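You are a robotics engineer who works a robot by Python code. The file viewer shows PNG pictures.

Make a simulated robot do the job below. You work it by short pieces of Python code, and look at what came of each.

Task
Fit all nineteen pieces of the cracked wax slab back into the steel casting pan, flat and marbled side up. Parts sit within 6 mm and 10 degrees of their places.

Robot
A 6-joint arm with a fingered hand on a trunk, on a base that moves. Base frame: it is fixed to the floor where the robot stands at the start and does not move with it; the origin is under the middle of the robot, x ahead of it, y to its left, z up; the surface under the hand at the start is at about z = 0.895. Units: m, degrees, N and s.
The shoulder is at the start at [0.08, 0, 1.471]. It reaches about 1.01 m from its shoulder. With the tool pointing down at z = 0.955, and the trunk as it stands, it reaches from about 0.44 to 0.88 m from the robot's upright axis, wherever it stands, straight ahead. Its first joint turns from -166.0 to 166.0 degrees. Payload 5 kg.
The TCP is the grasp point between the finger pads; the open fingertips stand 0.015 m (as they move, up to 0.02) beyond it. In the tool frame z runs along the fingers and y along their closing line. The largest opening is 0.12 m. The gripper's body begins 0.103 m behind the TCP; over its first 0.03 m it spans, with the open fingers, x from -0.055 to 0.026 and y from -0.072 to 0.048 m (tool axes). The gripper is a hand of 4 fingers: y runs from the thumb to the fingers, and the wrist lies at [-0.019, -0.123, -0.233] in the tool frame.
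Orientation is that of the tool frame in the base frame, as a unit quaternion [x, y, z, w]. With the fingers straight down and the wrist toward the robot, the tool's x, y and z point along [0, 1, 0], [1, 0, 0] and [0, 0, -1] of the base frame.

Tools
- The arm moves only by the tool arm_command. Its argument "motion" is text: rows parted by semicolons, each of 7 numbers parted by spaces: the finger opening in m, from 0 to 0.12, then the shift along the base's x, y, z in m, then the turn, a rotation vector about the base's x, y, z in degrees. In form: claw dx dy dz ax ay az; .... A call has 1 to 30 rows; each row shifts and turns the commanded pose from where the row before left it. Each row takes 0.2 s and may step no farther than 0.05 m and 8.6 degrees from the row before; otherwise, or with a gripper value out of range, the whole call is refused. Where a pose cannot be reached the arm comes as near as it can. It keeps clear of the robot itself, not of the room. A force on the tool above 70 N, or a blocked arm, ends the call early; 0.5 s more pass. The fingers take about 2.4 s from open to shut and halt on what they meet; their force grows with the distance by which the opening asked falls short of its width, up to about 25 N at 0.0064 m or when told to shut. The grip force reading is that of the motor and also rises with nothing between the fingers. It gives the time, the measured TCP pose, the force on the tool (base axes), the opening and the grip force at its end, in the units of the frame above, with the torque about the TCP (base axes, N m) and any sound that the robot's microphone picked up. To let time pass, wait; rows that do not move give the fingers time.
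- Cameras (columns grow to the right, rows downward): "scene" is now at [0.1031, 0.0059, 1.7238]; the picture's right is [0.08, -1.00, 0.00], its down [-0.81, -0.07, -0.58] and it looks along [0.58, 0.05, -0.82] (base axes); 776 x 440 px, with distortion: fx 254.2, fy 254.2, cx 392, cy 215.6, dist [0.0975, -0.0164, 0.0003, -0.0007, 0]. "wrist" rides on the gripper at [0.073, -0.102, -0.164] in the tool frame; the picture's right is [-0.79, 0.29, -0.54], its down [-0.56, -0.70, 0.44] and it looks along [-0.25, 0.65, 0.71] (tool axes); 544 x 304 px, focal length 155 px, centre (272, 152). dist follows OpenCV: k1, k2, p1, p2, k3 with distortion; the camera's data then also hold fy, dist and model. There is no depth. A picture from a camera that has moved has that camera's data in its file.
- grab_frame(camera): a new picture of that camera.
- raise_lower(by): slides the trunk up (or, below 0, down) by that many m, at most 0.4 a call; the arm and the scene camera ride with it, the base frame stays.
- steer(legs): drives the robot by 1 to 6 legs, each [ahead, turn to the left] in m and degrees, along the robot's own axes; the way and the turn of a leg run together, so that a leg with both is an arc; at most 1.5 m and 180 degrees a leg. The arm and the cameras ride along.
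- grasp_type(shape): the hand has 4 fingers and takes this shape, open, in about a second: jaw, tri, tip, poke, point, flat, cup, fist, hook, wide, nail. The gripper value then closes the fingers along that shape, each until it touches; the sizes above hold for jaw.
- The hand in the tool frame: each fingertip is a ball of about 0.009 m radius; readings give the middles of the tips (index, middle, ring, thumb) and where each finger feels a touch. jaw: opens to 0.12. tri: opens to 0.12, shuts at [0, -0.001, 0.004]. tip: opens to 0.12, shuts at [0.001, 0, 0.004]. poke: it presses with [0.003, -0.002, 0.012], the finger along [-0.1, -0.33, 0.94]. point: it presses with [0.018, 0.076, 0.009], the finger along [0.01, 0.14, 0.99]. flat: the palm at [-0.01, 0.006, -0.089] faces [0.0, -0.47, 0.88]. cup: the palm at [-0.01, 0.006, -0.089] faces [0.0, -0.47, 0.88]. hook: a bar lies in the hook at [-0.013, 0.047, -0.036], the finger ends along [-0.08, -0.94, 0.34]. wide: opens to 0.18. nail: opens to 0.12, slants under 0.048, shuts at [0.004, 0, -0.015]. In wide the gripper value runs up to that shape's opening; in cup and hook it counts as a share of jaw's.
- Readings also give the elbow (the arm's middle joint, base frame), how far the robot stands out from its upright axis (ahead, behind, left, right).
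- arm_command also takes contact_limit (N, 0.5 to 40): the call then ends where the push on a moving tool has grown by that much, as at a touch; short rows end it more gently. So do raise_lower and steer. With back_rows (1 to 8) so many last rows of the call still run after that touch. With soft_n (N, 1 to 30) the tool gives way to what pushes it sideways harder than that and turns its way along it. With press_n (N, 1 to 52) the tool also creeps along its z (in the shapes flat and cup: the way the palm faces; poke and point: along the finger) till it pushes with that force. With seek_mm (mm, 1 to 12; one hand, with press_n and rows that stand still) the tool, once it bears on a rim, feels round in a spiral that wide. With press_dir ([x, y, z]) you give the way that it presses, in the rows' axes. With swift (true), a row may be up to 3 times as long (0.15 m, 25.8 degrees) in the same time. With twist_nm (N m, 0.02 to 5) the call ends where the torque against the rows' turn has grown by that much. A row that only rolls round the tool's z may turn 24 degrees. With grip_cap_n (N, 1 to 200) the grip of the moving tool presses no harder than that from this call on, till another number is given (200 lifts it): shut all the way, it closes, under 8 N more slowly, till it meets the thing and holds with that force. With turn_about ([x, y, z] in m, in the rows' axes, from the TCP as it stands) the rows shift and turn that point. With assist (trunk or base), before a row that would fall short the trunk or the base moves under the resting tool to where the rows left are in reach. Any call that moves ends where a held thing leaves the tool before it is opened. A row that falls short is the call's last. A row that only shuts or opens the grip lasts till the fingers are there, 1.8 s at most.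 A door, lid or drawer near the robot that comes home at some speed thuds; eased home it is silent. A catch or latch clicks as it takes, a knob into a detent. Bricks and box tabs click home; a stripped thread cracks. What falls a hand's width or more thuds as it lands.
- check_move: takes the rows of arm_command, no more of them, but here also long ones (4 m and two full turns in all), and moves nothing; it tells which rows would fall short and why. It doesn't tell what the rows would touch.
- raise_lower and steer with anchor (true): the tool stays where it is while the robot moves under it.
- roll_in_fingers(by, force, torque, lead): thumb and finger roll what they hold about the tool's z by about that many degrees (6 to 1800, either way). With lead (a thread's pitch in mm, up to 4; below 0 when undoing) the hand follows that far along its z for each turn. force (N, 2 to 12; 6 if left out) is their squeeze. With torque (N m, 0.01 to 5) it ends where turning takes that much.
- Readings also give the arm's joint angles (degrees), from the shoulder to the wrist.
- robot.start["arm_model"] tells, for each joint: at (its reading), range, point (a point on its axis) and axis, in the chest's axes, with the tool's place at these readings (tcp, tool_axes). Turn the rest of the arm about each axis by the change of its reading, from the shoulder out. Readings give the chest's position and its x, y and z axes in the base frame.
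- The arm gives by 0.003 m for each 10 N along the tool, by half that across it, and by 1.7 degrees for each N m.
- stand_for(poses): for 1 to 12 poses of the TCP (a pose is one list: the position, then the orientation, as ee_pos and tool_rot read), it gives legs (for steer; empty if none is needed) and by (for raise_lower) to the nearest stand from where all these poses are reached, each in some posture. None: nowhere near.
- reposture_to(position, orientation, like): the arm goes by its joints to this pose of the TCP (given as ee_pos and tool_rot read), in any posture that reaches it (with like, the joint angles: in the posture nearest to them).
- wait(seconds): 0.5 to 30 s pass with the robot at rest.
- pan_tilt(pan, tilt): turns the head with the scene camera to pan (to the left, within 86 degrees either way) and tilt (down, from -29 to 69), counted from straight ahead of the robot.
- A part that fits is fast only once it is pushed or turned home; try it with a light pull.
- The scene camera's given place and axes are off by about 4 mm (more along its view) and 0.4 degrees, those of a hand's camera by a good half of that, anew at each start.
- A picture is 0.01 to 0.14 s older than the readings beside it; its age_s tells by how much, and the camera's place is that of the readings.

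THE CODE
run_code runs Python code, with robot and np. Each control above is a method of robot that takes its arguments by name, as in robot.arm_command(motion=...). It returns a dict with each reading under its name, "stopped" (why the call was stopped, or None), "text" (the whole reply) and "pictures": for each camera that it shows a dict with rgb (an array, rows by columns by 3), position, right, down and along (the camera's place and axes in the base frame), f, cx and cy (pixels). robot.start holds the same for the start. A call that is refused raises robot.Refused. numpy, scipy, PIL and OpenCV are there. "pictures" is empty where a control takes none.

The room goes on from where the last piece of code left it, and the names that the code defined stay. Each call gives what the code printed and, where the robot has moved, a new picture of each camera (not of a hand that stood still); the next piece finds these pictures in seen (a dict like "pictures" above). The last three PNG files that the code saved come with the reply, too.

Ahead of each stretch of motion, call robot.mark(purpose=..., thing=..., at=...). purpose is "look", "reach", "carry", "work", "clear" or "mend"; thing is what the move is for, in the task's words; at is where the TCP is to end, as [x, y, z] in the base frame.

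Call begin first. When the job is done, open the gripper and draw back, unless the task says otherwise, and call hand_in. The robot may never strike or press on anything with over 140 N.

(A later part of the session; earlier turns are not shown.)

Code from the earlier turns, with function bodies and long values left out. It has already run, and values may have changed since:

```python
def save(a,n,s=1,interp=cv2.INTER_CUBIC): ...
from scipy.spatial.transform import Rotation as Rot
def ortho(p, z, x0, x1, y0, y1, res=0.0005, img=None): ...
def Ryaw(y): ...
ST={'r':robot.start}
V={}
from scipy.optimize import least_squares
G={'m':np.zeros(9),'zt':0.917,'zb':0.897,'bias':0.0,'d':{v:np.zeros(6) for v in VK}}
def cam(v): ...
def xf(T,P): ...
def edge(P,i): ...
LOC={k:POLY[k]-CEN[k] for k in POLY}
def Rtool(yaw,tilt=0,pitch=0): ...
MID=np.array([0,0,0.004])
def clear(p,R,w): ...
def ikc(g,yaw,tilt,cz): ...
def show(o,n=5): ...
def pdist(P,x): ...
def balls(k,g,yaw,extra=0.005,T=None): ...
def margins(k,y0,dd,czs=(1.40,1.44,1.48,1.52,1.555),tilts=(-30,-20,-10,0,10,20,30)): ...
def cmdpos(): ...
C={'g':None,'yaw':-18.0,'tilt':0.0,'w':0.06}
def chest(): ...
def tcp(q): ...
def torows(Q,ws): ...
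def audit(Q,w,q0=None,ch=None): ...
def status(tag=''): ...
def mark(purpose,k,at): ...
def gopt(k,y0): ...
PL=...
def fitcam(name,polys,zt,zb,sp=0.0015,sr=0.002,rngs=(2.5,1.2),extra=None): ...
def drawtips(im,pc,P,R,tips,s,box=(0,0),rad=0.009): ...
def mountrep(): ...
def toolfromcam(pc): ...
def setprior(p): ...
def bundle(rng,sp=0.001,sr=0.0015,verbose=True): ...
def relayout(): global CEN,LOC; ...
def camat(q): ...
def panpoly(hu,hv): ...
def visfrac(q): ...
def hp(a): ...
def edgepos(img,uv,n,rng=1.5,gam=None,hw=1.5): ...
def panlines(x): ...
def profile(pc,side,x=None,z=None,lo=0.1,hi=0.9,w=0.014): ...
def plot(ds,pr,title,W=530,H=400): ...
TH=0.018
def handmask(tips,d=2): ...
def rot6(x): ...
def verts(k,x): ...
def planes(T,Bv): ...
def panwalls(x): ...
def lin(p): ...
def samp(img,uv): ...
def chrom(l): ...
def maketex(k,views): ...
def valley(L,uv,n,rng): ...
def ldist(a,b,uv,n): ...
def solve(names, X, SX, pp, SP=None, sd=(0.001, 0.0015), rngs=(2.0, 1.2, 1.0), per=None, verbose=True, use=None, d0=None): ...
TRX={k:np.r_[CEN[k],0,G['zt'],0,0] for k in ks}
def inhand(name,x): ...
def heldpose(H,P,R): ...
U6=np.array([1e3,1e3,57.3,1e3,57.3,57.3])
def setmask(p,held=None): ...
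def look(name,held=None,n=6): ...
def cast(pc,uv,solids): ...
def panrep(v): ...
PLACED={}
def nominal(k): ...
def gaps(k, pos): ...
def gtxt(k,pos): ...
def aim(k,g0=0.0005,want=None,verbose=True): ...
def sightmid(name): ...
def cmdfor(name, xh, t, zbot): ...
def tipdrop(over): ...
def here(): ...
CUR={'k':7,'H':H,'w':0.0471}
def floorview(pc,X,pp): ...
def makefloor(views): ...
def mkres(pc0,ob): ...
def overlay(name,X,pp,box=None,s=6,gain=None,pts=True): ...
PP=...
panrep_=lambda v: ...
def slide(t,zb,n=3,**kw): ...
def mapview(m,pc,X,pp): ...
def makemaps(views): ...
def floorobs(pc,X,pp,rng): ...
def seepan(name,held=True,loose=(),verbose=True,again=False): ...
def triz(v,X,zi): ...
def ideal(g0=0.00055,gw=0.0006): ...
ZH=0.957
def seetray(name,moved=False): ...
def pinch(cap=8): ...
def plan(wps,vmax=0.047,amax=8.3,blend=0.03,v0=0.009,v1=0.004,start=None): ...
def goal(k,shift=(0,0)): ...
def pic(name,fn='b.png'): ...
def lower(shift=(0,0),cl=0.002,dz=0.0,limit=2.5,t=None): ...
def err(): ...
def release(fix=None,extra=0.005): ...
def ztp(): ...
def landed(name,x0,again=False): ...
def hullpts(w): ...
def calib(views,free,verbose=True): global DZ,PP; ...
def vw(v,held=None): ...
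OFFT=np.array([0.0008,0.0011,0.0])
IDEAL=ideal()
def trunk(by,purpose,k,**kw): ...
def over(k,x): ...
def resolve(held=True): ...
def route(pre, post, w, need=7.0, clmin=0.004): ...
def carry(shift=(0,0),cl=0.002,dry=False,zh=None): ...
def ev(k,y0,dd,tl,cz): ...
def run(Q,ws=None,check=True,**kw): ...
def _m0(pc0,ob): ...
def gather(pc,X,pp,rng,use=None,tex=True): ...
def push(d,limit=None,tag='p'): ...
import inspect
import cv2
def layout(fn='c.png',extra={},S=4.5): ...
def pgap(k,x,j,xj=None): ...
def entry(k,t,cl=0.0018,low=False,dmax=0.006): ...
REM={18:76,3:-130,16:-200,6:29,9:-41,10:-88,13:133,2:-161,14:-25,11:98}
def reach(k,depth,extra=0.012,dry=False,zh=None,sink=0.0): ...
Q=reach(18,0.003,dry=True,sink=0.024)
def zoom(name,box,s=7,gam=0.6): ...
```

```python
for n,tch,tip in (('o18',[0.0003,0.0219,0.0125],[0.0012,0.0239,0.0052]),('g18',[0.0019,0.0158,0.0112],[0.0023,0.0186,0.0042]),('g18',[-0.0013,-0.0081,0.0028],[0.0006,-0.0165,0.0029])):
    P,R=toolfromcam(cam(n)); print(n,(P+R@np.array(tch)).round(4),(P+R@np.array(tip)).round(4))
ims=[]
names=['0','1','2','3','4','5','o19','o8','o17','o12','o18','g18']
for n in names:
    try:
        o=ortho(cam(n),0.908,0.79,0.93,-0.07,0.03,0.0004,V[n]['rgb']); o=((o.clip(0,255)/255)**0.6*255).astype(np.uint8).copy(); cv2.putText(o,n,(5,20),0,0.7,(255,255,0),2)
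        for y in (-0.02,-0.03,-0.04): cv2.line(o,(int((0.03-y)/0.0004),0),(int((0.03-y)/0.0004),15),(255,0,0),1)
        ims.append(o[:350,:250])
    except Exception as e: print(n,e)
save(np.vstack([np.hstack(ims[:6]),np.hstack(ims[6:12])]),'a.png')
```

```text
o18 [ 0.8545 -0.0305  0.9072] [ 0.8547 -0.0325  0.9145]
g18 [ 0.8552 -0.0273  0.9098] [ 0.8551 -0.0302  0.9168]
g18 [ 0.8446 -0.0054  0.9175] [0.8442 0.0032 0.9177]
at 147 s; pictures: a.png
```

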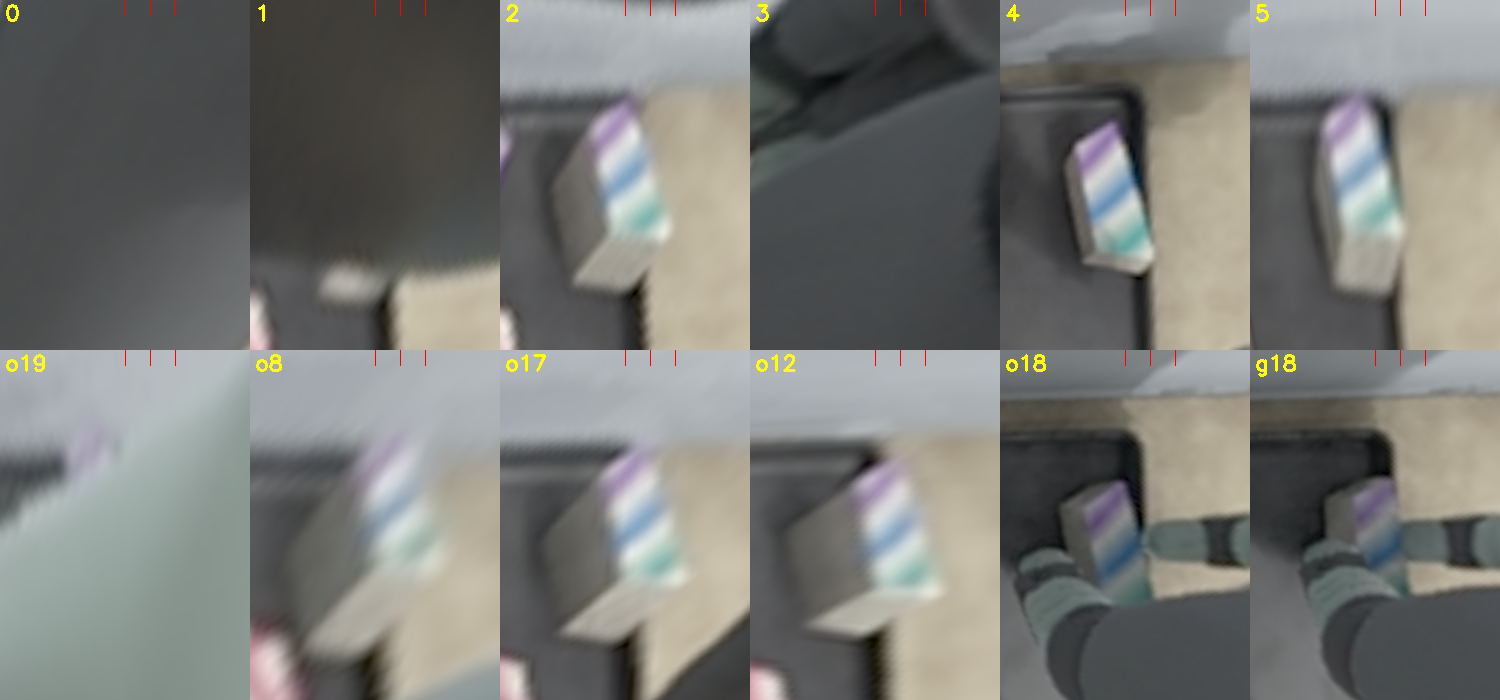

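```python
h=here(); c=h.copy(); c[2]+=0.0024
mark('mend',18,tcp(c)[0]); r=run(np.array([h,c,c,c,c]),ws=0.0); status()
def regrip(n,x0):
    k=CUR['k']; TRX[k]=x0.copy(); p=look(n,k); X=dict(TRX)
    solve([n],X,{},None,sd=(0.0012,0.002),rngs=(3.0,),verbose=False,use=[j for j in X if j!=k])
    X,SO,_=solve([n],X,{k:[0.003,0.003,0.12,0,0,0]},None,sd=(0.001,0.0015),rngs=(4,2.5,1.2,1.0)); TRX.pop(k)
    CUR['H']=inhand(n,X[k]); CUR['x']=X[k]; CUR['view']=n; Rt=Rtool(0,C['tilt']); tips=ST['r']['fingertips']
    print('  piece moved',((X[k]-CUR['tray'])*U6)[:3].round(2),'+-',(SO[k]*U6)[:3].round(2),'sight-cmd',((sightmid(n)-V[n]['C'][:3])*1e3).round(1))
    print('  in hand',(CUR['H'][0]*1e3).round(1),'depth index, thumb',[round(float((Rt@(CUR['H'][0]-np.array(tips[i])))[2])*1e3,1) for i in (0,3)])
    save(np.hstack([overlay(n,X,None,(225,130,325,230),7),zoom(n,(225,130,325,230),7)]),'a.png'); return X
X=regrip('h18',CUR['x'])
```

```text
t 147.7 pos [0.8478, -0.013, 0.9203] err [ 0.7 -1.9  0.5] [0.2 0.2 0.1] F [0.9, -2.7, 1.5] w 0.0146 gf 8.4 cz 1.5 tips [0.001, 0.0183, 0.005] [0.0006, -0.0165, 0.0029] {'mean force': [0.68, -2.41, 1.11], 'touch': [[0.0027, 0.0151, 0.0103], None, None, [-0.0011, -0.0077, 0.0026]]}
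  h18 n [164, 0, 2, 0, 0] rms [0.84, 0, 0.71, 0, 0] d [ 0.2 -0.9  0.6 -0.8  0.5 -0.8]
  piece moved [ 1.81 -4.98 -7.09] +- [0.22 0.27 0.78] sight-cmd [ 0.3 -2.   1. ]
  in hand [0.5 3.9 2.9] depth index, thumb [2.0, 0.0]
at 148 s; pictures: scene, wrist, a.png
```

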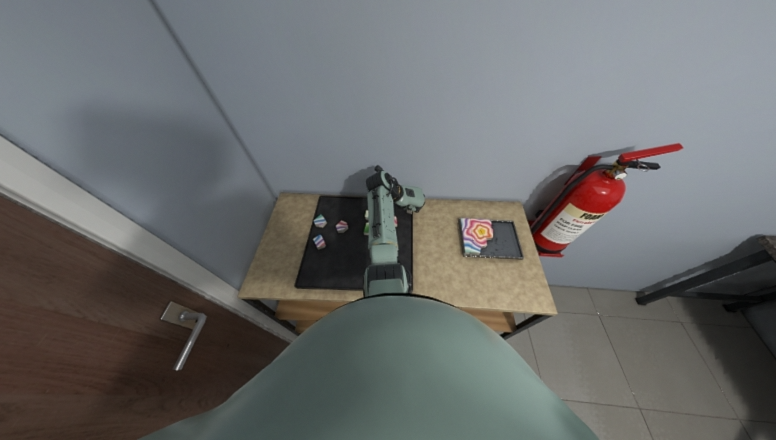

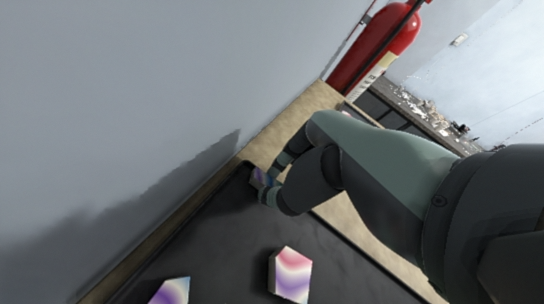

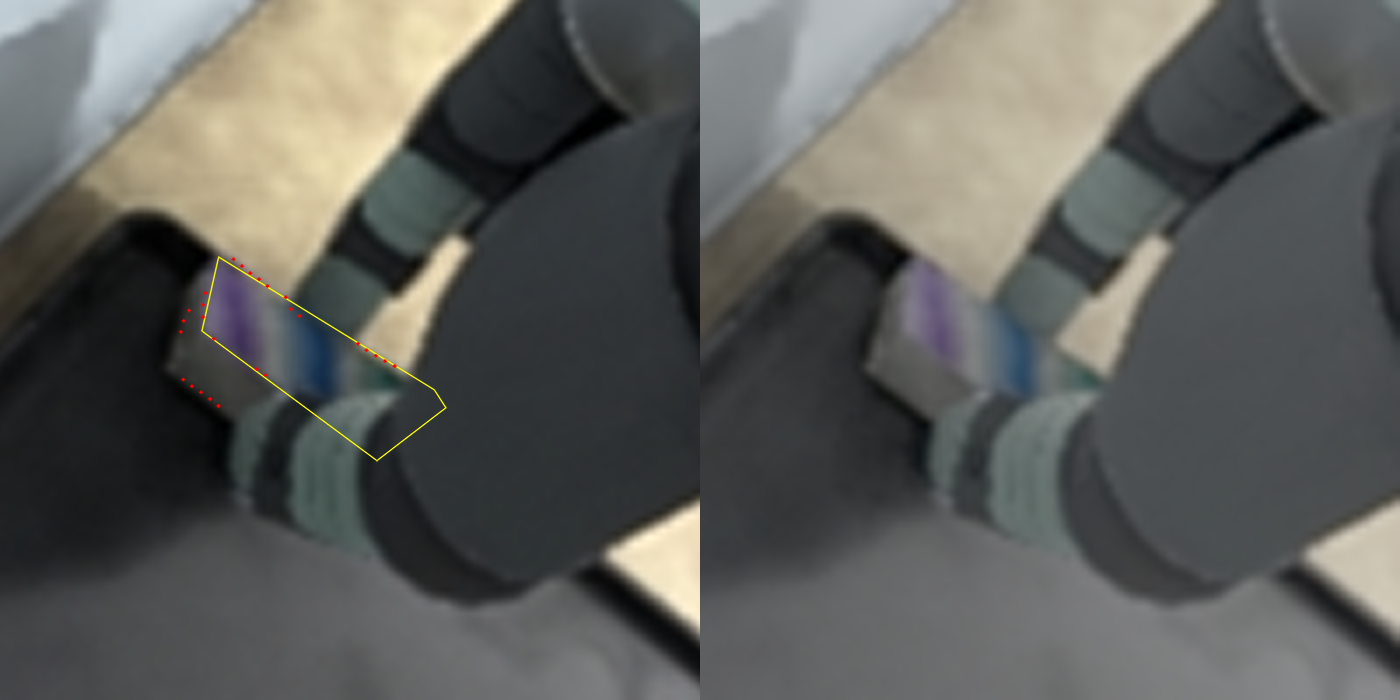

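```python
C['pitch']=0.0
def Rtool(yaw,tilt=0,pitch=None): return Ryaw(yaw)@Rot.from_euler('y',tilt,degrees=True).as_matrix()@Rot.from_euler('x',C['pitch'] if pitch is None else pitch,degrees=True).as_matrix()
def tcp(q):
    R=Rtool(q[3],q[4],q[5] if len(q)>5 else None); return q[:3]-R@MID,R
_run0=run
def run(Q,ws=None,check=True,pitch=None,span=None,**kw):
    if pitch is None: return _run0(Q,ws,check,**kw)
    n=len(Q)-1; a,b=span or (0,n); Q=np.c_[Q,np.interp(np.arange(n+1),[a,b],[C['pitch'],pitch])]
    try: r=_run0(Q,ws,check,**kw)
    except RuntimeError: raise
    C['pitch']=pitch; return r
for p in (0,-4.5):
    C['pitch']=p; print(p,ev(18,-75,76+7,10,1.5))
C['pitch']=0.0
h=here(); c=h.copy(); c[2]+=0.0009
mark('mend',18,tcp(c)[0]); r=run(np.array([h,(h+c)/2,c,c,c,c]),ws=0.0,pitch=-4.5,span=(0,2)); status()
X=regrip('i18',CUR['x'])
```

```text
Traceback (most recent call last):
  File "code97", line 14, in <module>
    C['pitch']=p; print(p,ev(18,-75,76+7,10,1.5))
                          ~~^^^^^^^^^^^^^^^^^^^^
  File "code65", line 3, in ev
    g=gopt(k,y0); a=xf(TRX[k][:3],g['c']); b=xf(IDEAL[k],g['c'])
                       ~~~^^^
KeyError: 18
at 148 s; pictures: none, as the robot has not moved
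```

```python
b=xf(IDEAL[18],CUR['g']['c'])
for p in (0,-4.5):
    C['pitch']=p; print(p,[round(ikc(np.r_[b,z],8,10,1.5)[0]) for z in (0.92,0.93,0.958)],clear(*tcp(np.r_[b,0.925,8,10]),0.03),clear(*tcp(here()),0.02))
C['pitch']=0.0
h=here(); c=h.copy(); c[2]+=0.0009
mark('mend',18,tcp(c)[0]); r=run(np.array([h,(h+c)/2,c,c,c,c]),ws=0.0,pitch=-4.5,span=(0,2)); status()
X=regrip('i18',CUR['x'])
```

```text
0 [-4, 2, 11] 0.06271379532849498 0.01689901597918056
-4.5 [4, 8, 16] 0.06841667561995225 0.018351578750498115
 t 149.5 pos [0.8477, -0.0127, 0.9209] err [ 0.7 -1.9  0.2] [0.4 0.1 0.1] F [-0.5, 1.1, 0.2] w 0.0146 gf 7.9 cz 1.5 tips [0.0026, 0.016, 0.0047] [-0.0008, -0.0171, 0.0035] {'mean force': [-0.02, 0.96, -0.52], 'touch': [[0.0021, 0.0092, 0.0055], None, None, [-0.0012, -0.0089, 0.0028]]}
  i18 n [170, 0, 2, 0, 0] rms [0.72, 0, 0.66, 0, 0] d [ 0.4 -0.4  0.7 -0.5  0.6  0.4]
  piece moved [ 1.89 -4.06 -7.26] +- [0.2  0.26 0.64] sight-cmd [ 0.6 -1.4  0.8]
  in hand [0.3 3.5 3.9] depth index, thumb [-0.6, 1.4]
at 150 s; pictures: scene, wrist, a.png
```

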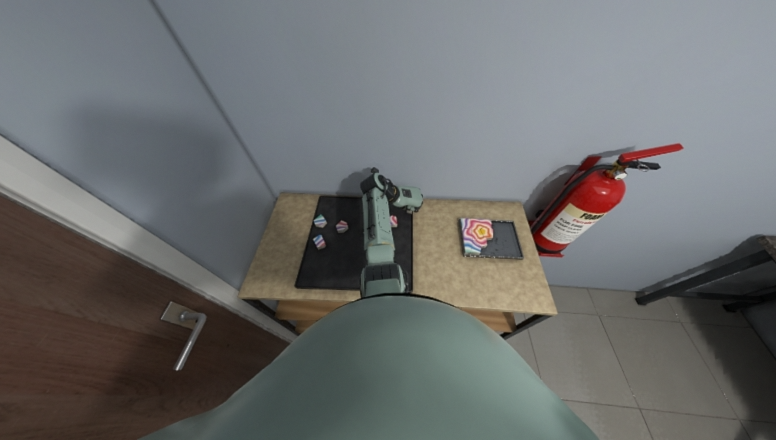

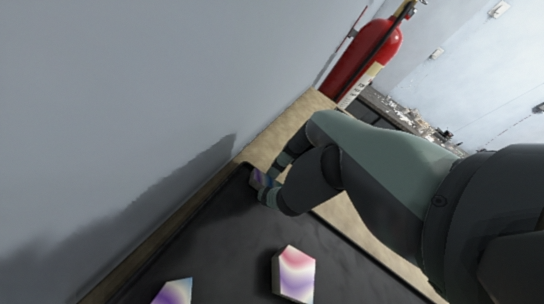

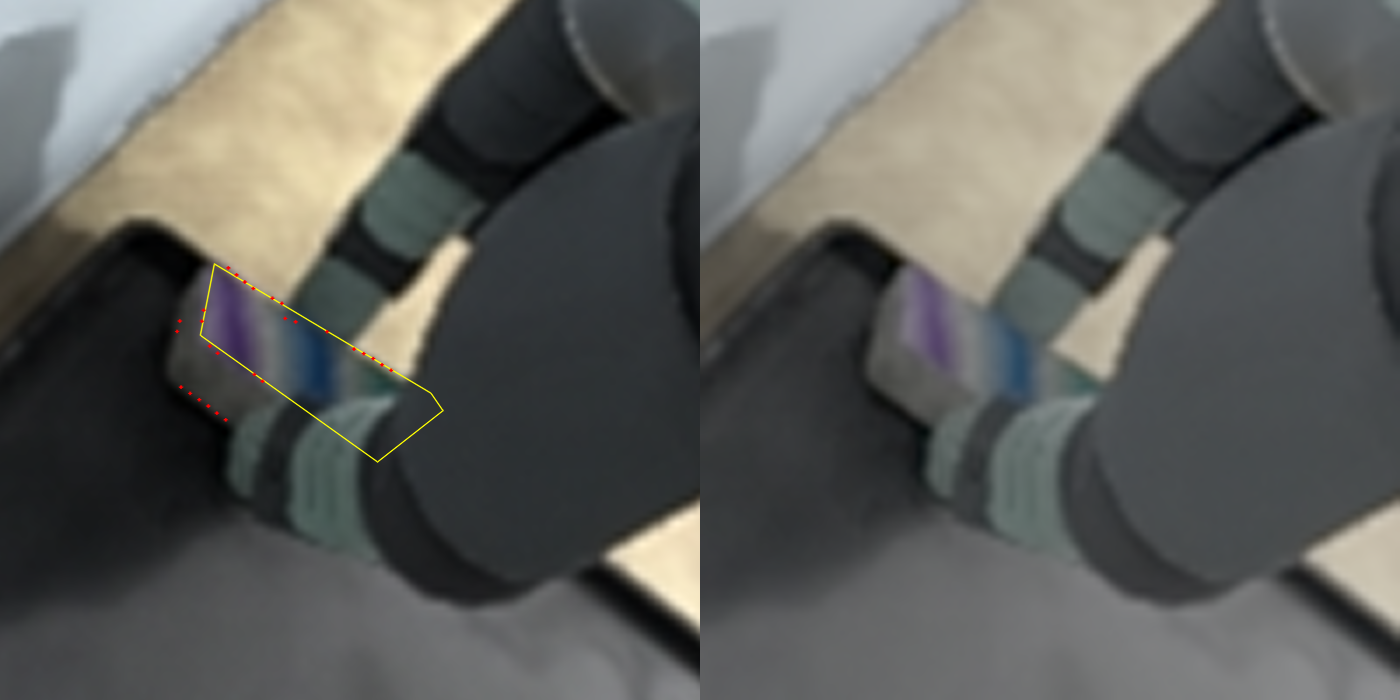

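```python
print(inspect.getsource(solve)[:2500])
for n in ('g18','h18','i18'):
  P,R=toolfromcam(cam(n))
  for dz in (0,0.002,0.004):
    X={**TRX,18:CUR['x'].copy()}; X[18][3]+=dz; X[18][:2]-=dz*0.9*R[:2,1]
    X3,SO,_=solve([n],X,{18:[0.004,0.004,0.1,0.004,0.2,0.2]},None,sd=(0,0),use=[18],rngs=(2.5,1.5,1.0,1.0),verbose=True)
    print(n,dz,((X3[18]-CUR['tray'])*U6).round(1),(SO[18]*U6).round(1),(inhand(n,X3[18])[0]*1e3).round(1))
X={**TRX,18:X3[18]}
save(np.hstack([overlay('i18',X,None,(235,150,305,220),10),zoom('i18',(235,150,305,220),10,0.5)]),'a.png')
```

```text
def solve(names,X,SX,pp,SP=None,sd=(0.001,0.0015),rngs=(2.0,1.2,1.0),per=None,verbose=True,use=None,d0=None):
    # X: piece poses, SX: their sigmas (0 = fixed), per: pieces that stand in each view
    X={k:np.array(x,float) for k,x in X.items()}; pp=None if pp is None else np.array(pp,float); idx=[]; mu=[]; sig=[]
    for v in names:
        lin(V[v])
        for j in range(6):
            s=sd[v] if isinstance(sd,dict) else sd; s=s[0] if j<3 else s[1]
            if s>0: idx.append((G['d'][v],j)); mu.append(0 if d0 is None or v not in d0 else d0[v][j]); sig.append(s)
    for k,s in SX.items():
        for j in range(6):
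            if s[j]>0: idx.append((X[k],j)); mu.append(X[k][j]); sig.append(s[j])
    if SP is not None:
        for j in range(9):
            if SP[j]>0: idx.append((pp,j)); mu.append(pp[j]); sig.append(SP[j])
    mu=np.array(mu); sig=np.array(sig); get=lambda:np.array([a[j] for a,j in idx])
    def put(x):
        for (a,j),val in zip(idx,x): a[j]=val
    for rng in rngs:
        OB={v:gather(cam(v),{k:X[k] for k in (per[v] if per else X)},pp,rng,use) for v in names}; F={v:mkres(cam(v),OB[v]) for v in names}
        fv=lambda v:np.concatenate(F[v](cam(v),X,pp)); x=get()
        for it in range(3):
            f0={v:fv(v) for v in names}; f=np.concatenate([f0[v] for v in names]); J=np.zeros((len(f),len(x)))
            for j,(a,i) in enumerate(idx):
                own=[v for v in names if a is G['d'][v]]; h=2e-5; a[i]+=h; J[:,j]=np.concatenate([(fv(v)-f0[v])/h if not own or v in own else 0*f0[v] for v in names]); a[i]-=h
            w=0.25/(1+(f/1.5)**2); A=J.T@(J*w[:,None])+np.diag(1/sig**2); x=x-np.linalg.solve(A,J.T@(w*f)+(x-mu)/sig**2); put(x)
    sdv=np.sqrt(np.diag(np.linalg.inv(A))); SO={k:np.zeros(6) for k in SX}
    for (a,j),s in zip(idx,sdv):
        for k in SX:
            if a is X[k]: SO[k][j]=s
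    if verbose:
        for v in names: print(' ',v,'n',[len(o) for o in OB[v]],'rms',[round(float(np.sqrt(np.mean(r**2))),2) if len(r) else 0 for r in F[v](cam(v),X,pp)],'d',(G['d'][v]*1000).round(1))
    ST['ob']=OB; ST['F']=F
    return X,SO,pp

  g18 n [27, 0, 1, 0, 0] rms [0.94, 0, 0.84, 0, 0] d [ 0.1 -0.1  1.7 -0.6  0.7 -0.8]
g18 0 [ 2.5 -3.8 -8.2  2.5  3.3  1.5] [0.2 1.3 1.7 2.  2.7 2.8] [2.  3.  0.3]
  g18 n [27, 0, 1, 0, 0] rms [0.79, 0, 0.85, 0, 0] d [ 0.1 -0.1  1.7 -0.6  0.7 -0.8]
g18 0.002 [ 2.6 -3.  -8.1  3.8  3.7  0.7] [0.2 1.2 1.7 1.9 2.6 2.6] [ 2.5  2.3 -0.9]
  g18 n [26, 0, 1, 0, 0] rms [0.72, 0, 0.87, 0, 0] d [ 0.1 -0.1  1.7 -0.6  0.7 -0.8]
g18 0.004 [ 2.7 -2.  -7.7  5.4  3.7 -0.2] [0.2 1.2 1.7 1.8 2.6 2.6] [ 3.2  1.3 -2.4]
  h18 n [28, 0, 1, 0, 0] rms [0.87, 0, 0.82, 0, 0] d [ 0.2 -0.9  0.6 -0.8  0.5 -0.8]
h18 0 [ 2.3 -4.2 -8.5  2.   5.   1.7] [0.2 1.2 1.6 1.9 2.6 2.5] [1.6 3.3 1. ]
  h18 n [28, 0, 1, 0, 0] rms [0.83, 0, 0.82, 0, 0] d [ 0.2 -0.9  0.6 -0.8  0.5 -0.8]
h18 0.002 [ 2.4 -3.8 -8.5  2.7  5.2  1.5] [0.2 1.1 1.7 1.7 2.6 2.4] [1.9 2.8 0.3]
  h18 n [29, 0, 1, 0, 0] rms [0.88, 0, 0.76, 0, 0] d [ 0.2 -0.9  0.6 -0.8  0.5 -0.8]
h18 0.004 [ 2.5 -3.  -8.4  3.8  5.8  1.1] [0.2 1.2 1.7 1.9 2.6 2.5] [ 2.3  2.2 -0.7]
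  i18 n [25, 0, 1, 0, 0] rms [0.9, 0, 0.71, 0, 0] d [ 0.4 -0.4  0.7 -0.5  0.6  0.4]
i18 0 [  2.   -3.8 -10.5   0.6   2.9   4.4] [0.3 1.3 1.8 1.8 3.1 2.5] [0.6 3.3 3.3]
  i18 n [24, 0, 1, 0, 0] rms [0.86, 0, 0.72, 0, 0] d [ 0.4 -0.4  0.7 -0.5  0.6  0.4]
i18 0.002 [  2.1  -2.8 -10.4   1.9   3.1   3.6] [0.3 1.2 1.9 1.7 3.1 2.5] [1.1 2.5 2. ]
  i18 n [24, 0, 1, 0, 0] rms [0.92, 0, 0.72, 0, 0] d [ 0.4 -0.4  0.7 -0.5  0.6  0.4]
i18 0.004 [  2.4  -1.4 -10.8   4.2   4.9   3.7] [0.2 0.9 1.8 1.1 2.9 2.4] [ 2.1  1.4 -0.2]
at 150 s; pictures: a.png
```

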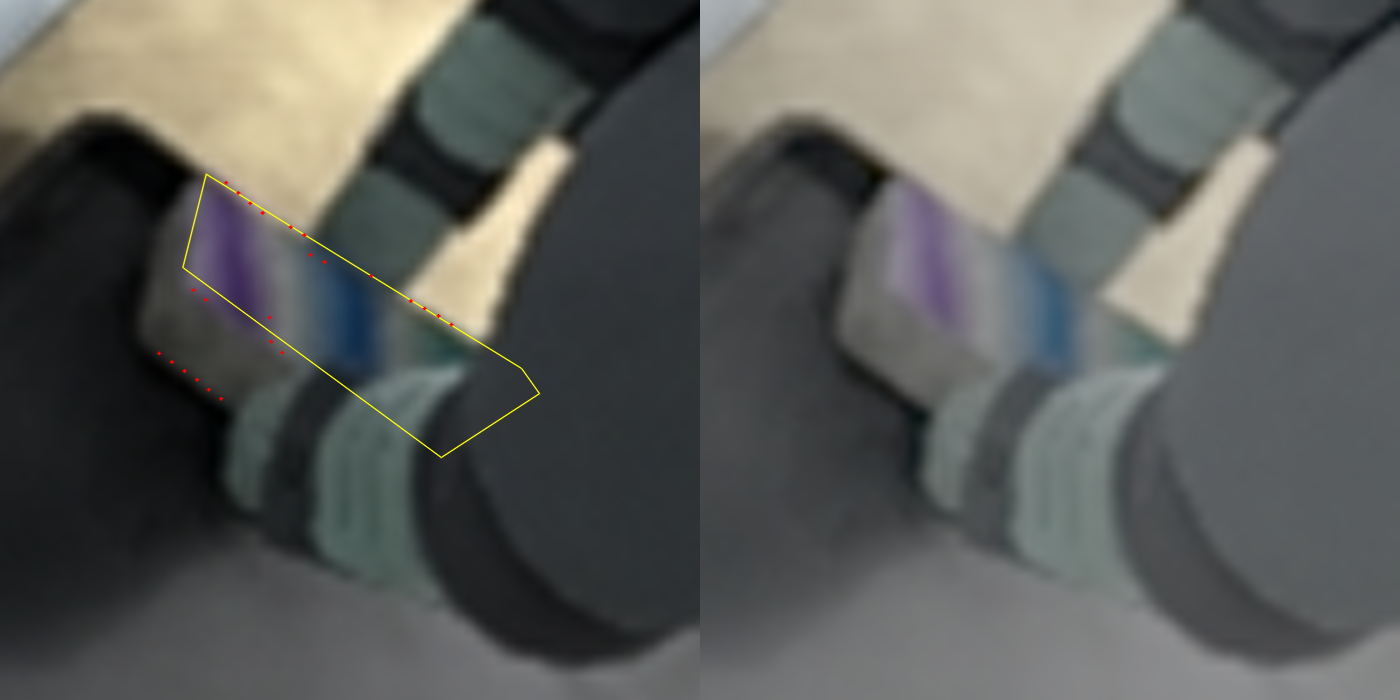

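```python
def fithand(names,H0,touches,sig=(0.003,0.003,0.003,0.08,0.08,0.1),rngs=(2.0,1.5,1.0,1.0),others=None,bias=0.0006):
    k=CUR['k']; sig=np.array(sig); Hx=lambda x:(H0[0]+x[:3],Rot.from_rotvec(x[3:]).as_matrix()@H0[1]); x=np.zeros(6); e=CUR['g']['e']
    tt=[np.mean([t[i] for t in touches],0)+[0,bias,0] for i in (0,3)]
    def tres(x):
        p,Rh=Hx(x); out=[]
        for t in tt:
            l=(Rh.T@(t-p))[:2]; ds=[]
            for i in e:
                p0,p1=edge(LOC[k],i); u=(p1-p0)/np.linalg.norm(p1-p0); ds.append((l-p0)@np.array([u[1],-u[0]]))
            out.append(ds[int(np.argmin(np.abs(ds)))]/0.0004)
        return np.array(out)
    for rng in rngs:
        XS=lambda n,x:{**(others or {**TRX,**PLACED}),k:heldpose(Hx(x),*toolfromcam(cam(n)))}
        OB={n:gather(cam(n),XS(n,x),None,rng,[k]) for n in names}; F={n:mkres(cam(n),OB[n]) for n in names}
        def res(x):
            f=np.concatenate([np.concatenate(F[n](cam(n),XS(n,x),None)) for n in names]); f=0.5*f/np.sqrt(1+(f/1.5)**2)
            return np.r_[f,tres(x),x/sig]
        s=least_squares(res,x,x_scale=sig,max_nfev=8); x=s.x
    sd=np.sqrt(np.diag(np.linalg.inv(s.jac.T@s.jac))); H=Hx(x); ST['ob']=OB
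    print('  in hand',(H[0]*1e3).round(1),'d',(x*[1e3,1e3,1e3,57.3,57.3,57.3]).round(1),'+-',(sd*[1e3,1e3,1e3,57.3,57.3,57.3]).round(1),'touch res',tres(x).round(1),'n',[len(OB[n][0]) for n in names],'cost',round(s.cost,1))
    return H
TCH=[ST['r']['touch']]
x0=CUR['tray']+np.array([2.3,-2.0,-9,3.0,3,3])/U6
H=fithand(['i18'],inhand('i18',x0),TCH); x=heldpose(H,*toolfromcam(cam('i18'))); print(((x-CUR['tray'])*U6).round(1))
def toolfor(H,t,zbot):
    Rt=rot6(np.r_[t[:3],0,0,0])@H[1].T; mid=np.r_[t[:2],zbot+TH]-Rt@H[0]+Rt@MID
    a=least_squares(lambda a:Rot.from_matrix(Rtool(*a).T@Rt).as_rotvec(),[np.degrees(np.arctan2(Rt[1,1],Rt[0,1])),C['tilt'],C['pitch']]).x
    return np.r_[mid,a]
c=toolfor(H,IDEAL[18],0.906); print(c.round(4))
for p in (c[5],):
    old=C['pitch']; C['pitch']=p; print([round(ikc(np.r_[c[:2],z],c[3],c[4],1.5)[0]) for z in (c[2],0.94,0.958)]); C['pitch']=old
save(np.hstack([overlay('i18',{**TRX,18:x},None,(235,150,305,220),10,pts=False),zoom('i18',(235,150,305,220),10,0.5)]),'a.png')
```

```text
in hand [1.5 1.9 1.1] d [-0.3  0.   0.1 -0.2  0.6  0.3] +- [0.3 0.2 0.4 0.9 0.8 0.7] touch res [-1.3 -1.2] n [27] cost 11.6
[ 2.1 -2.1 -9.2  2.8  3.   2.4]
[ 0.7988 -0.3586  0.9206  9.9101 11.5284 -7.7873]
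[-2, 7, 13]
at 150 s; pictures: a.png
```

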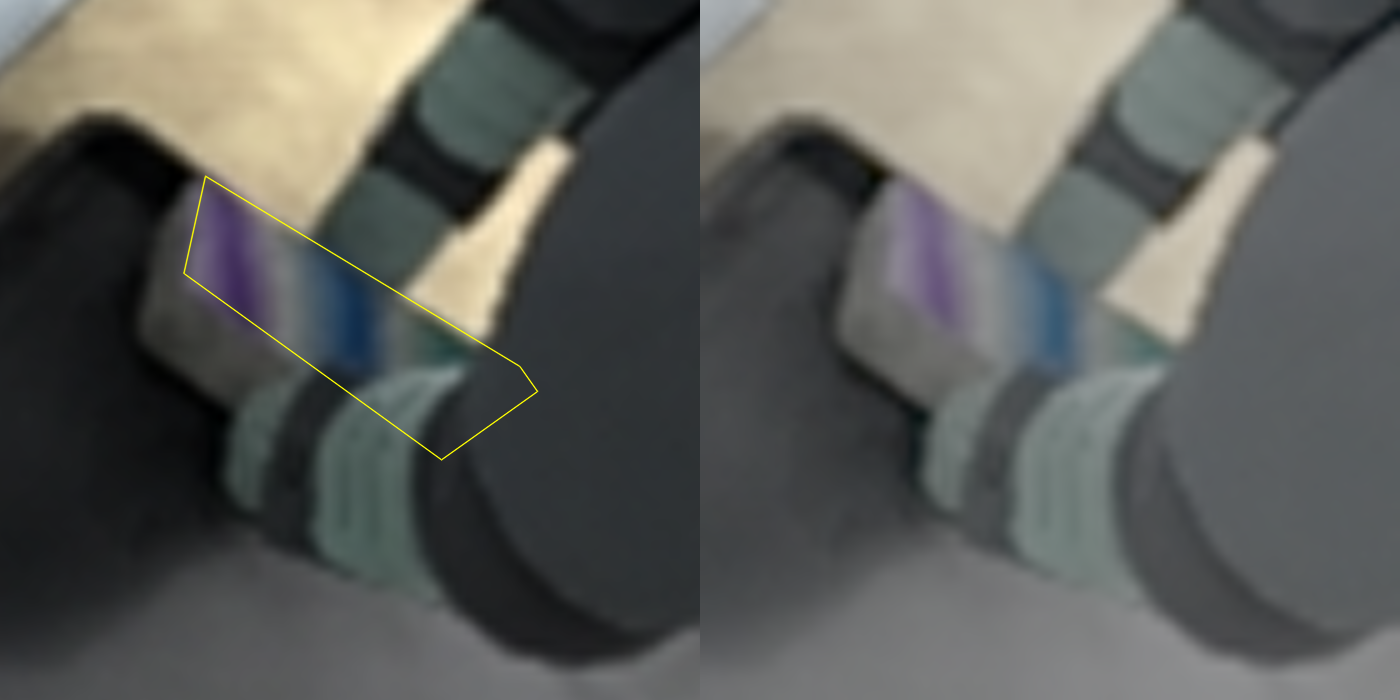

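```python
CUR['H']=H; CUR['x']=x; CUR['view']='i18'
t=goal(18); e=entry(18,t,0.0025,low=True); CUR.update(t=t,e=e)
c=toolfor(H,e,ztp()+0.0055); c[:3]+=np.array([0.0015,0,0.0006]); print(c.round(4))
sink=0.025; h=here()
old=C['pitch']; C['pitch']=c[5]; print(ikc(np.r_[c[:2],0.9206],c[3],c[4],1.475)[:2])
Q=route([np.r_[h[:2],ZH,h[3:]]],[np.r_[c[:2],c[2]+sink,c[3:5]]],CUR['w']); C['pitch']=old
print(Q.round(3))
mark('carry',18,tcp(c)[0]); r=run(Q,pitch=c[5],span=(3,len(Q)-2)); status(); TCH=[r.get('touch')]
r=trunk(-sink,'carry',18); TCH.append(r.get('touch'))
X=seepan('c18'); pic('c18')
```

```text
entry [-1.7 -2. ] {4: (2.5, 2.5), 'back': (2.5, 2.5)} {}
[ 0.7986 -0.3606  0.9413  9.9101 11.5284 -7.7873]
(np.float64(8.405507217065072), array([ 43.80630354,  45.43630048,   0.        ,  36.40550722,
        45.28124291, -66.532948  , -62.02671073]))
  route (0, 0) {'n': 15.0, 'mg': 14.0, 'at': 15.0, 'cl': 19.2, 'clat': 0.0, 'dq': 16.5}
[[ 8.4800e-01 -1.1000e-02  9.1700e-01 -7.5000e+01  1.0000e+01]
 [ 8.4800e-01 -1.1000e-02  9.3100e-01 -7.5000e+01  1.0000e+01]
 [ 8.4700e-01 -1.8000e-02  9.5400e-01 -7.3302e+01  1.0031e+01]
 [ 8.4300e-01 -4.4000e-02  9.5800e-01 -6.7076e+01  1.0143e+01]
 [ 8.3900e-01 -7.6000e-02  9.5900e-01 -5.9194e+01  1.0285e+01]
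 [ 8.3400e-01 -1.1000e-01  9.6000e-01 -5.1057e+01  1.0431e+01]
 [ 8.2900e-01 -1.4300e-01  9.6100e-01 -4.2920e+01  1.0577e+01]
 [ 8.2400e-01 -1.7700e-01  9.6100e-01 -3.4782e+01  1.0724e+01]
 [ 8.2000e-01 -2.1000e-01  9.6200e-01 -2.6645e+01  1.0870e+01]
 [ 8.1500e-01 -2.4400e-01  9.6300e-01 -1.8508e+01  1.1017e+01]
 [ 8.1000e-01 -2.7600e-01  9.6400e-01 -1.0529e+01  1.1161e+01]
 [ 8.0600e-01 -3.0400e-01  9.6500e-01 -3.7250e+00  1.1283e+01]
 [ 8.0300e-01 -3.2700e-01  9.6500e-01  1.7210e+00  1.1381e+01]
 [ 8.0100e-01 -3.4400e-01  9.6600e-01  5.8090e+00  1.1455e+01]
 [ 7.9900e-01 -3.5500e-01  9.6600e-01  8.5380e+00  1.1504e+01]
 [ 7.9900e-01 -3.6100e-01  9.6600e-01  9.9100e+00  1.1528e+01]]
 t 153.7 pos [0.7988, -0.3617, 0.9693] err [ 0.6 -0.2 -0.9] [-0.1  0.1  0.2] F [0.9, 0.0, 0.3] w 0.0141 gf 8.0 cz 1.5013 tips [0.0021, 0.0171, 0.0051] [-0.0002, -0.016, 0.0021] {'touch': [[0.0016, 0.0093, 0.0047], None, None, [-0.0004, -0.0087, 0.0032]]}
trunk -0.0268 None
 t 154.7 pos [0.7979, -0.3619, 0.9449] err [-0.4 -0.5 -0.1] [-0.1  0.1  0.2] F [-0.4, -1.1, 0.2] w 0.0139 gf 7.6 cz 1.4745 tips [0.0011, 0.0168, 0.0053] [-0.0002, -0.016, 0.0021] {'touch': [[0.0017, 0.0107, 0.0046], None, None, [-0.0016, -0.0079, 0.0031]]}
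  c18 n [522, 196, 10, 147, 49] rms [1.41, 0.86, 0.44, 0.42, 1.53] d [-2.3  1.4 -0.4 -0.5 -2.1 -0.4]
  moved {15: [0.2, 0.1, 0.3], 12: [0.4, 0.0, 0.0], 19: [0.3, 0.1, 0.6], 8: [0.1, -0.1, 0.4]}
  slip [ 0.02 -0.29  1.71 -0.   -0.32  0.11] tilt [-0.4  0. ] under 0.9263
  gaps {4: (1.1, 1.6), 'back': (2.2, 3.8)}
  sight-cmd [-2.1  1.  -0.2] sight-read [-1.7  1.6 -0.1]
at 155 s; pictures: scene, wrist, b.png
```

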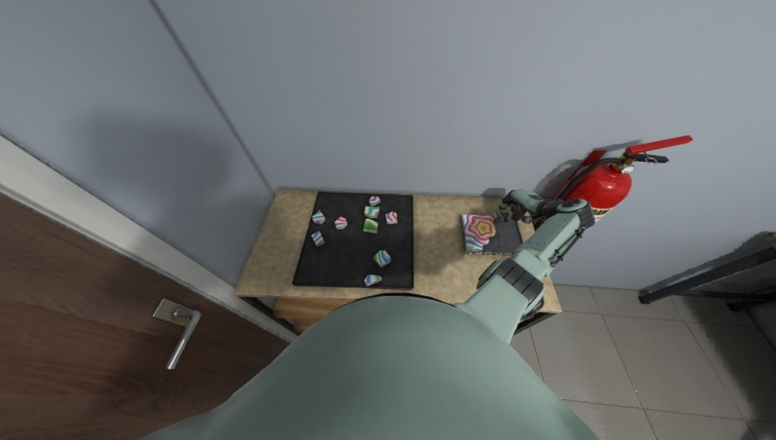

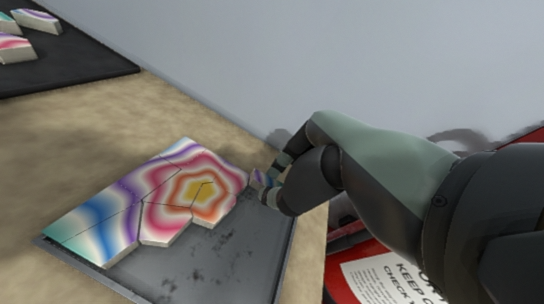

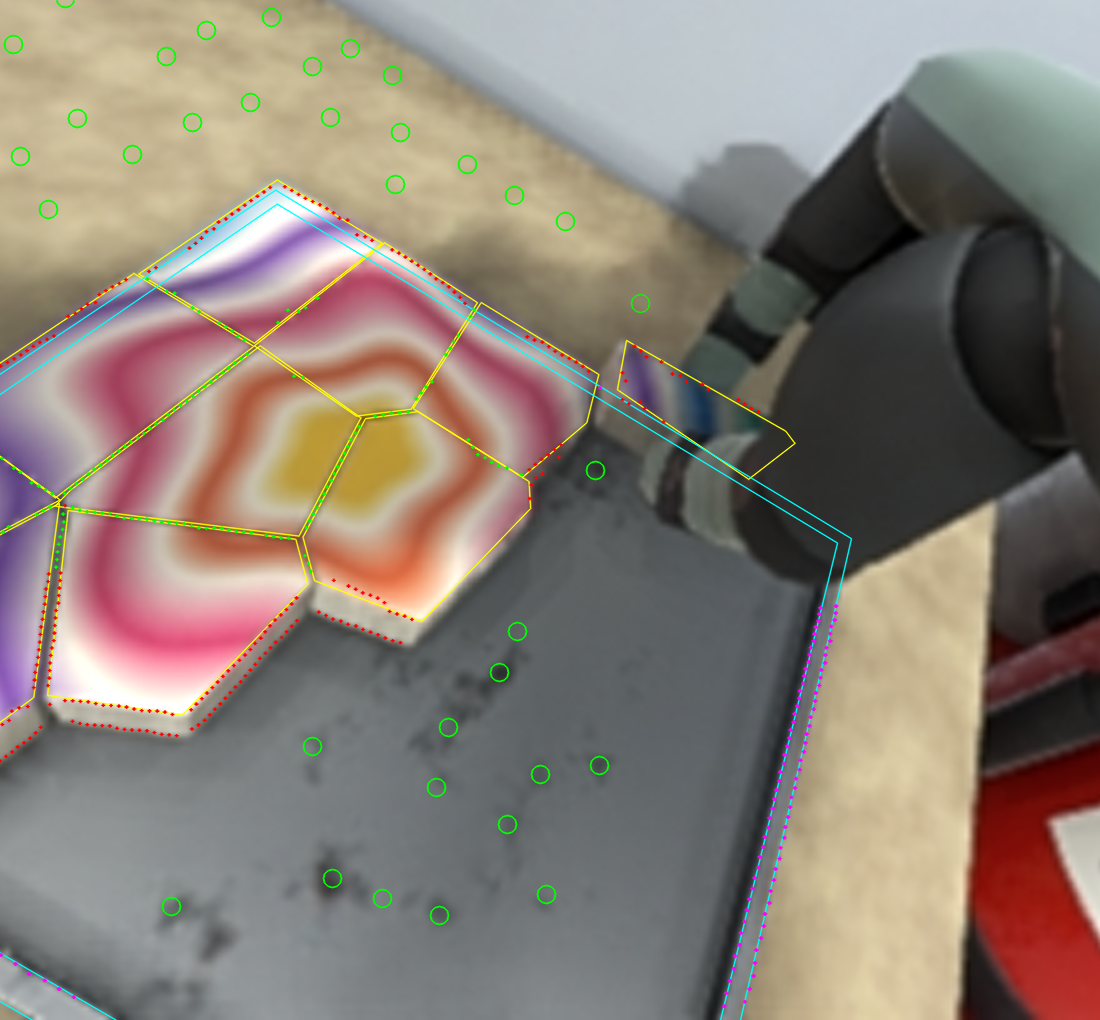

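```python
H2=fithand(['c18'],H,TCH); print((heldpose(H2,*toolfromcam(cam('c18')))*U6).round(1))
H3=fithand(['i18','c18'],H,TCH); x=heldpose(H3,*toolfromcam(cam('c18'))); print((x*U6).round(1),(CUR['x']*U6).round(1),(IDEAL[18]*U6[:3]).round(1))
save(np.hstack([overlay('c18',{**PLACED,18:x},PP,(235,150,305,220),10,pts=True),zoom('c18',(235,150,305,220),10,0.6)]),'a.png')
CUR['H']=H3; CUR['x']=x
print(over(18,goal(18)))
```

```text
in hand [1.1 2.5 1.4] d [-0.4  0.6  0.4  1.3  0.3 -3.4] +- [0.4 0.2 0.5 1.1 0.6 0.7] touch res [-0.7 -0.5] n [24] cost 6.2
[ 7.985e+02 -3.586e+02  7.870e+01  9.440e+02 -3.000e-01  5.000e-01]
  in hand [0.9 2.4 1.9] d [-0.5  0.5  0.8  0.4 -0.5 -1. ] +- [0.3 0.2 0.4 0.7 0.6 0.6] touch res [-0.9 -0.8] n [25, 26] cost 18.3
[ 7.985e+02 -3.587e+02  7.600e+01  9.435e+02 -8.000e-01 -0.000e+00] [ 7.979e+02 -3.587e+02  7.670e+01  9.443e+02 -4.000e-01  0.000e+00] [ 800.1 -357.5   75. ]
(np.float64(0.9054492731118785), {'index': {'rim'}})
at 155 s; pictures: a.png
```

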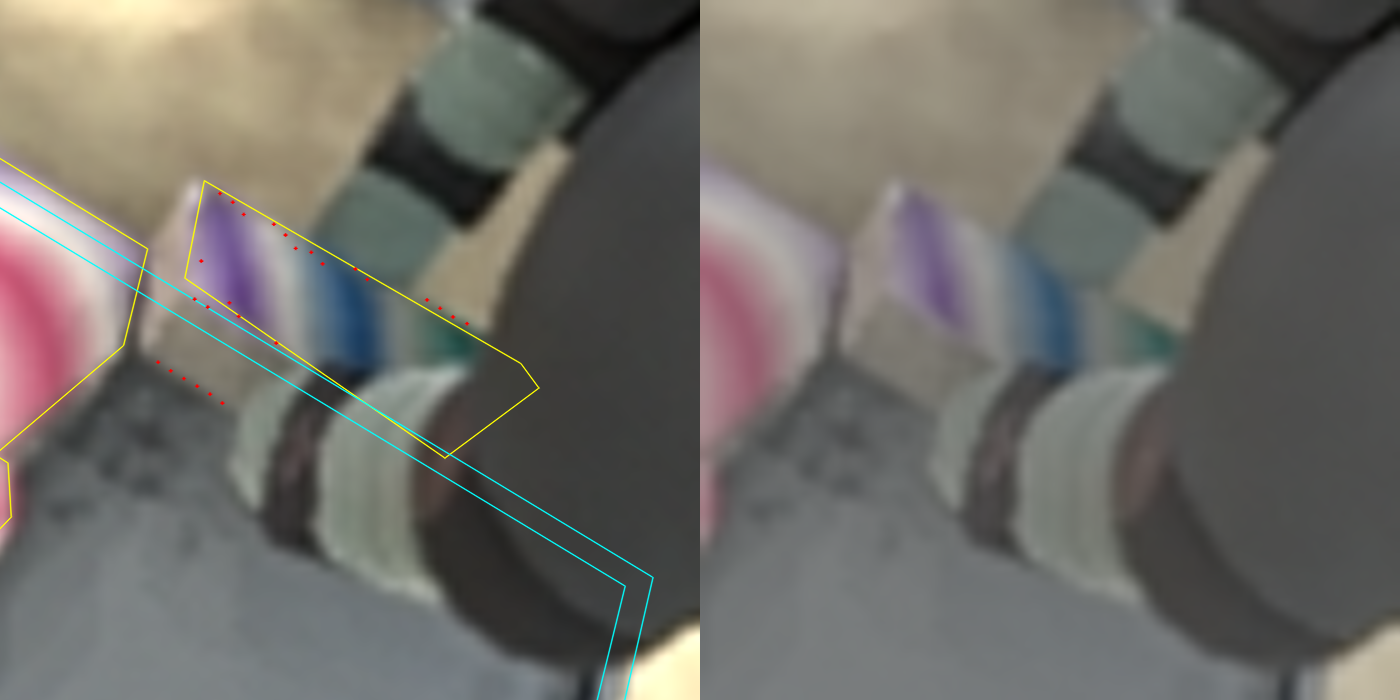

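```python
CUR['x'][2]=np.radians(77.0); CUR['x'][1]+=0.0005; CUR['H']=inhand('c18',CUR['x'])
X=lower(shift=(-0.0002,0),cl=0.003,dz=0.001); resolve()
```

```text
entry [-2.  -2.6] {4: (3.0, 3.0), 'back': (3.0, 3.0)} {}
  underside 0.9064 {'index': {'rim'}} gaps at goal {4: (1.1, 1.1), 'back': (0.9, 0.9)}
 t 156.8 pos [0.7982, -0.3607, 0.927] err [-1.4 -0.2  1. ] [-0.1  0.   0.3] F [-0.7, -0.2, -1.2] w 0.0139 gf 8.4 cz 1.4745 tips [0.0011, 0.0168, 0.0053] [0.0002, -0.0159, 0.0028] {'touch': [[0.002, 0.0097, 0.0048], None, None, [0.0003, -0.0091, 0.0031]]}
  s18 n [492, 209, 9, 131, 45] rms [1.43, 0.81, 0.43, 0.41, 0.98] d [-1.4  1.1 -1.   1.3 -0.8 -1.1]
  slip [ 0.37 -0.02 -0.36  0.03  0.08 -0.06] tilt [-0.6  0.1] under 0.9063
  gaps {4: (1.1, 1.1), 'back': (0.6, 0.6)}
  sight-cmd [-2.   1.  -0.4] sight-read [-0.6  1.3 -1.4]
  to go x,y,turn,z [-0.3 -0.   0.   0.2]
  pushed by contact {17: [-0.5, 0.0, 0.3]}
at 157 s; pictures: scene, wrist, b.png
```

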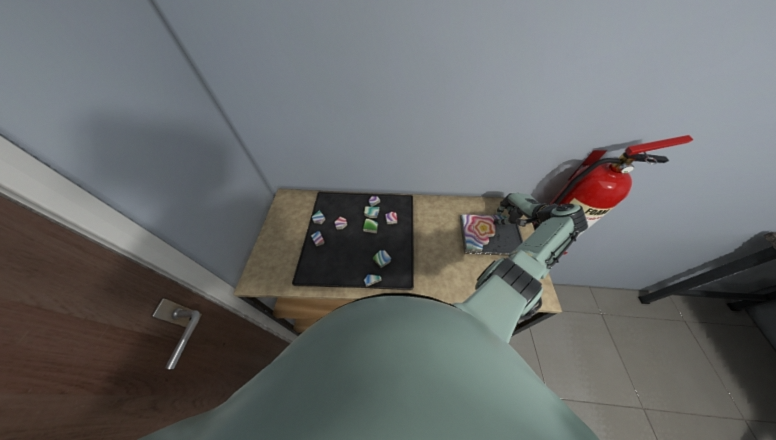

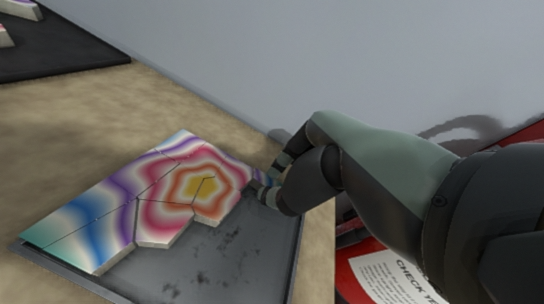

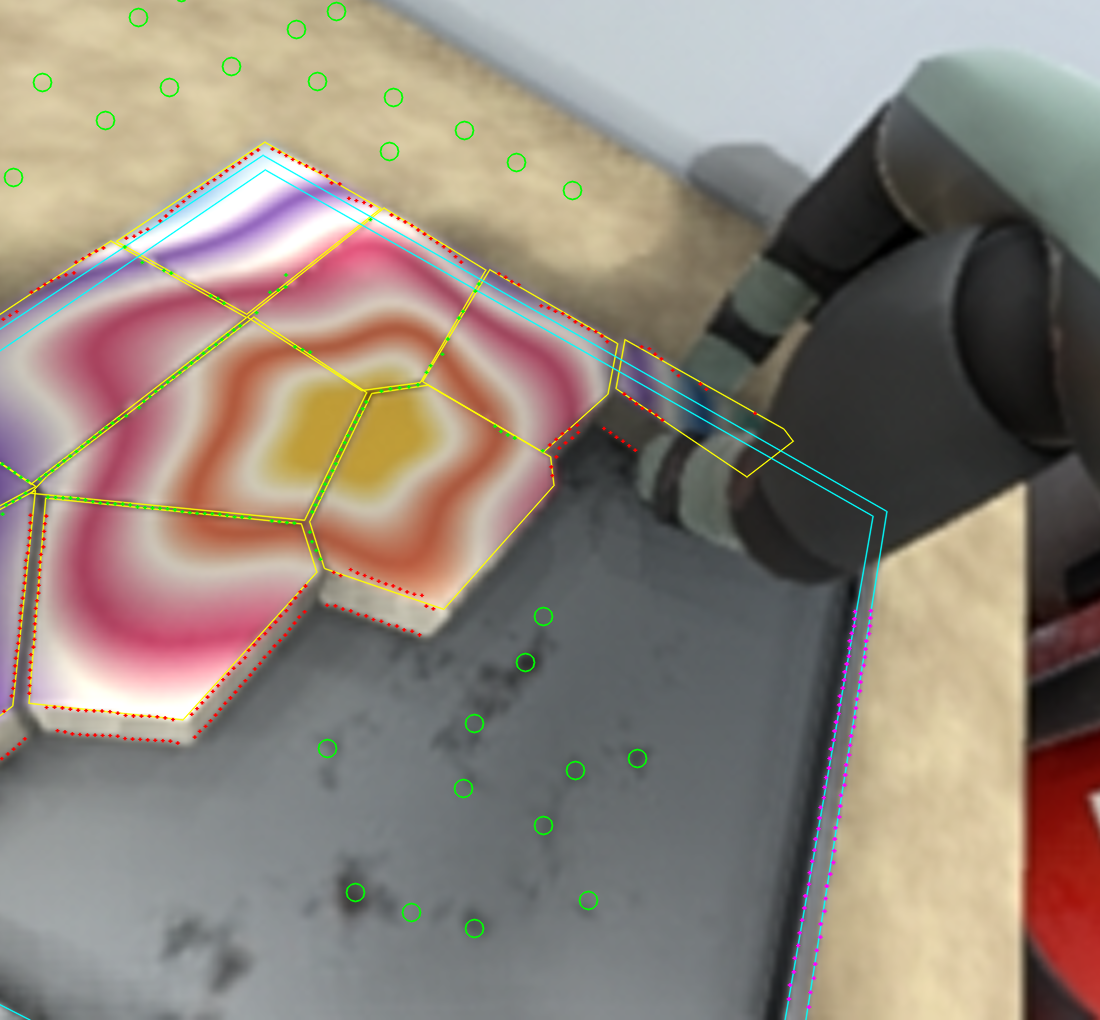

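```python
X=release()
```

```text
t 158.3 pos [0.7986, -0.3605, 0.9271] err [-1.  -0.   1.1] [-0.1  0.   0.3] F [-0.4, -0.1, -0.7] w 0.0243 gf 0.1 cz 1.4745 tips [0.0005, 0.0204, 0.005] [0.0, -0.0216, 0.0026] {'mean force': [-0.52, -0.24, -0.24]}
  r18 n [519, 208, 10, 125, 45] rms [1.45, 0.94, 0.42, 0.42, 0.99] d [-1.2  1.2 -1.   1.4 -1.  -0.7]
  moved {17: [0.6, 0.0, -0.4]}
  sight-cmd [-1.6  1.3 -0.3] sight-read [-0.5  1.4 -1.4]
  landed 18 shift [ 0.6 -0.3 -0.2] free fit dz,tilt [-0.7 -1.2 -0.4] +- [1.7 2.  2.3] gaps {4: (1.6, 1.6), 'back': (0.1, -0.1)} off nominal [1.2 1.1] -0.3
at 158 s; pictures: scene, wrist, b.png
```

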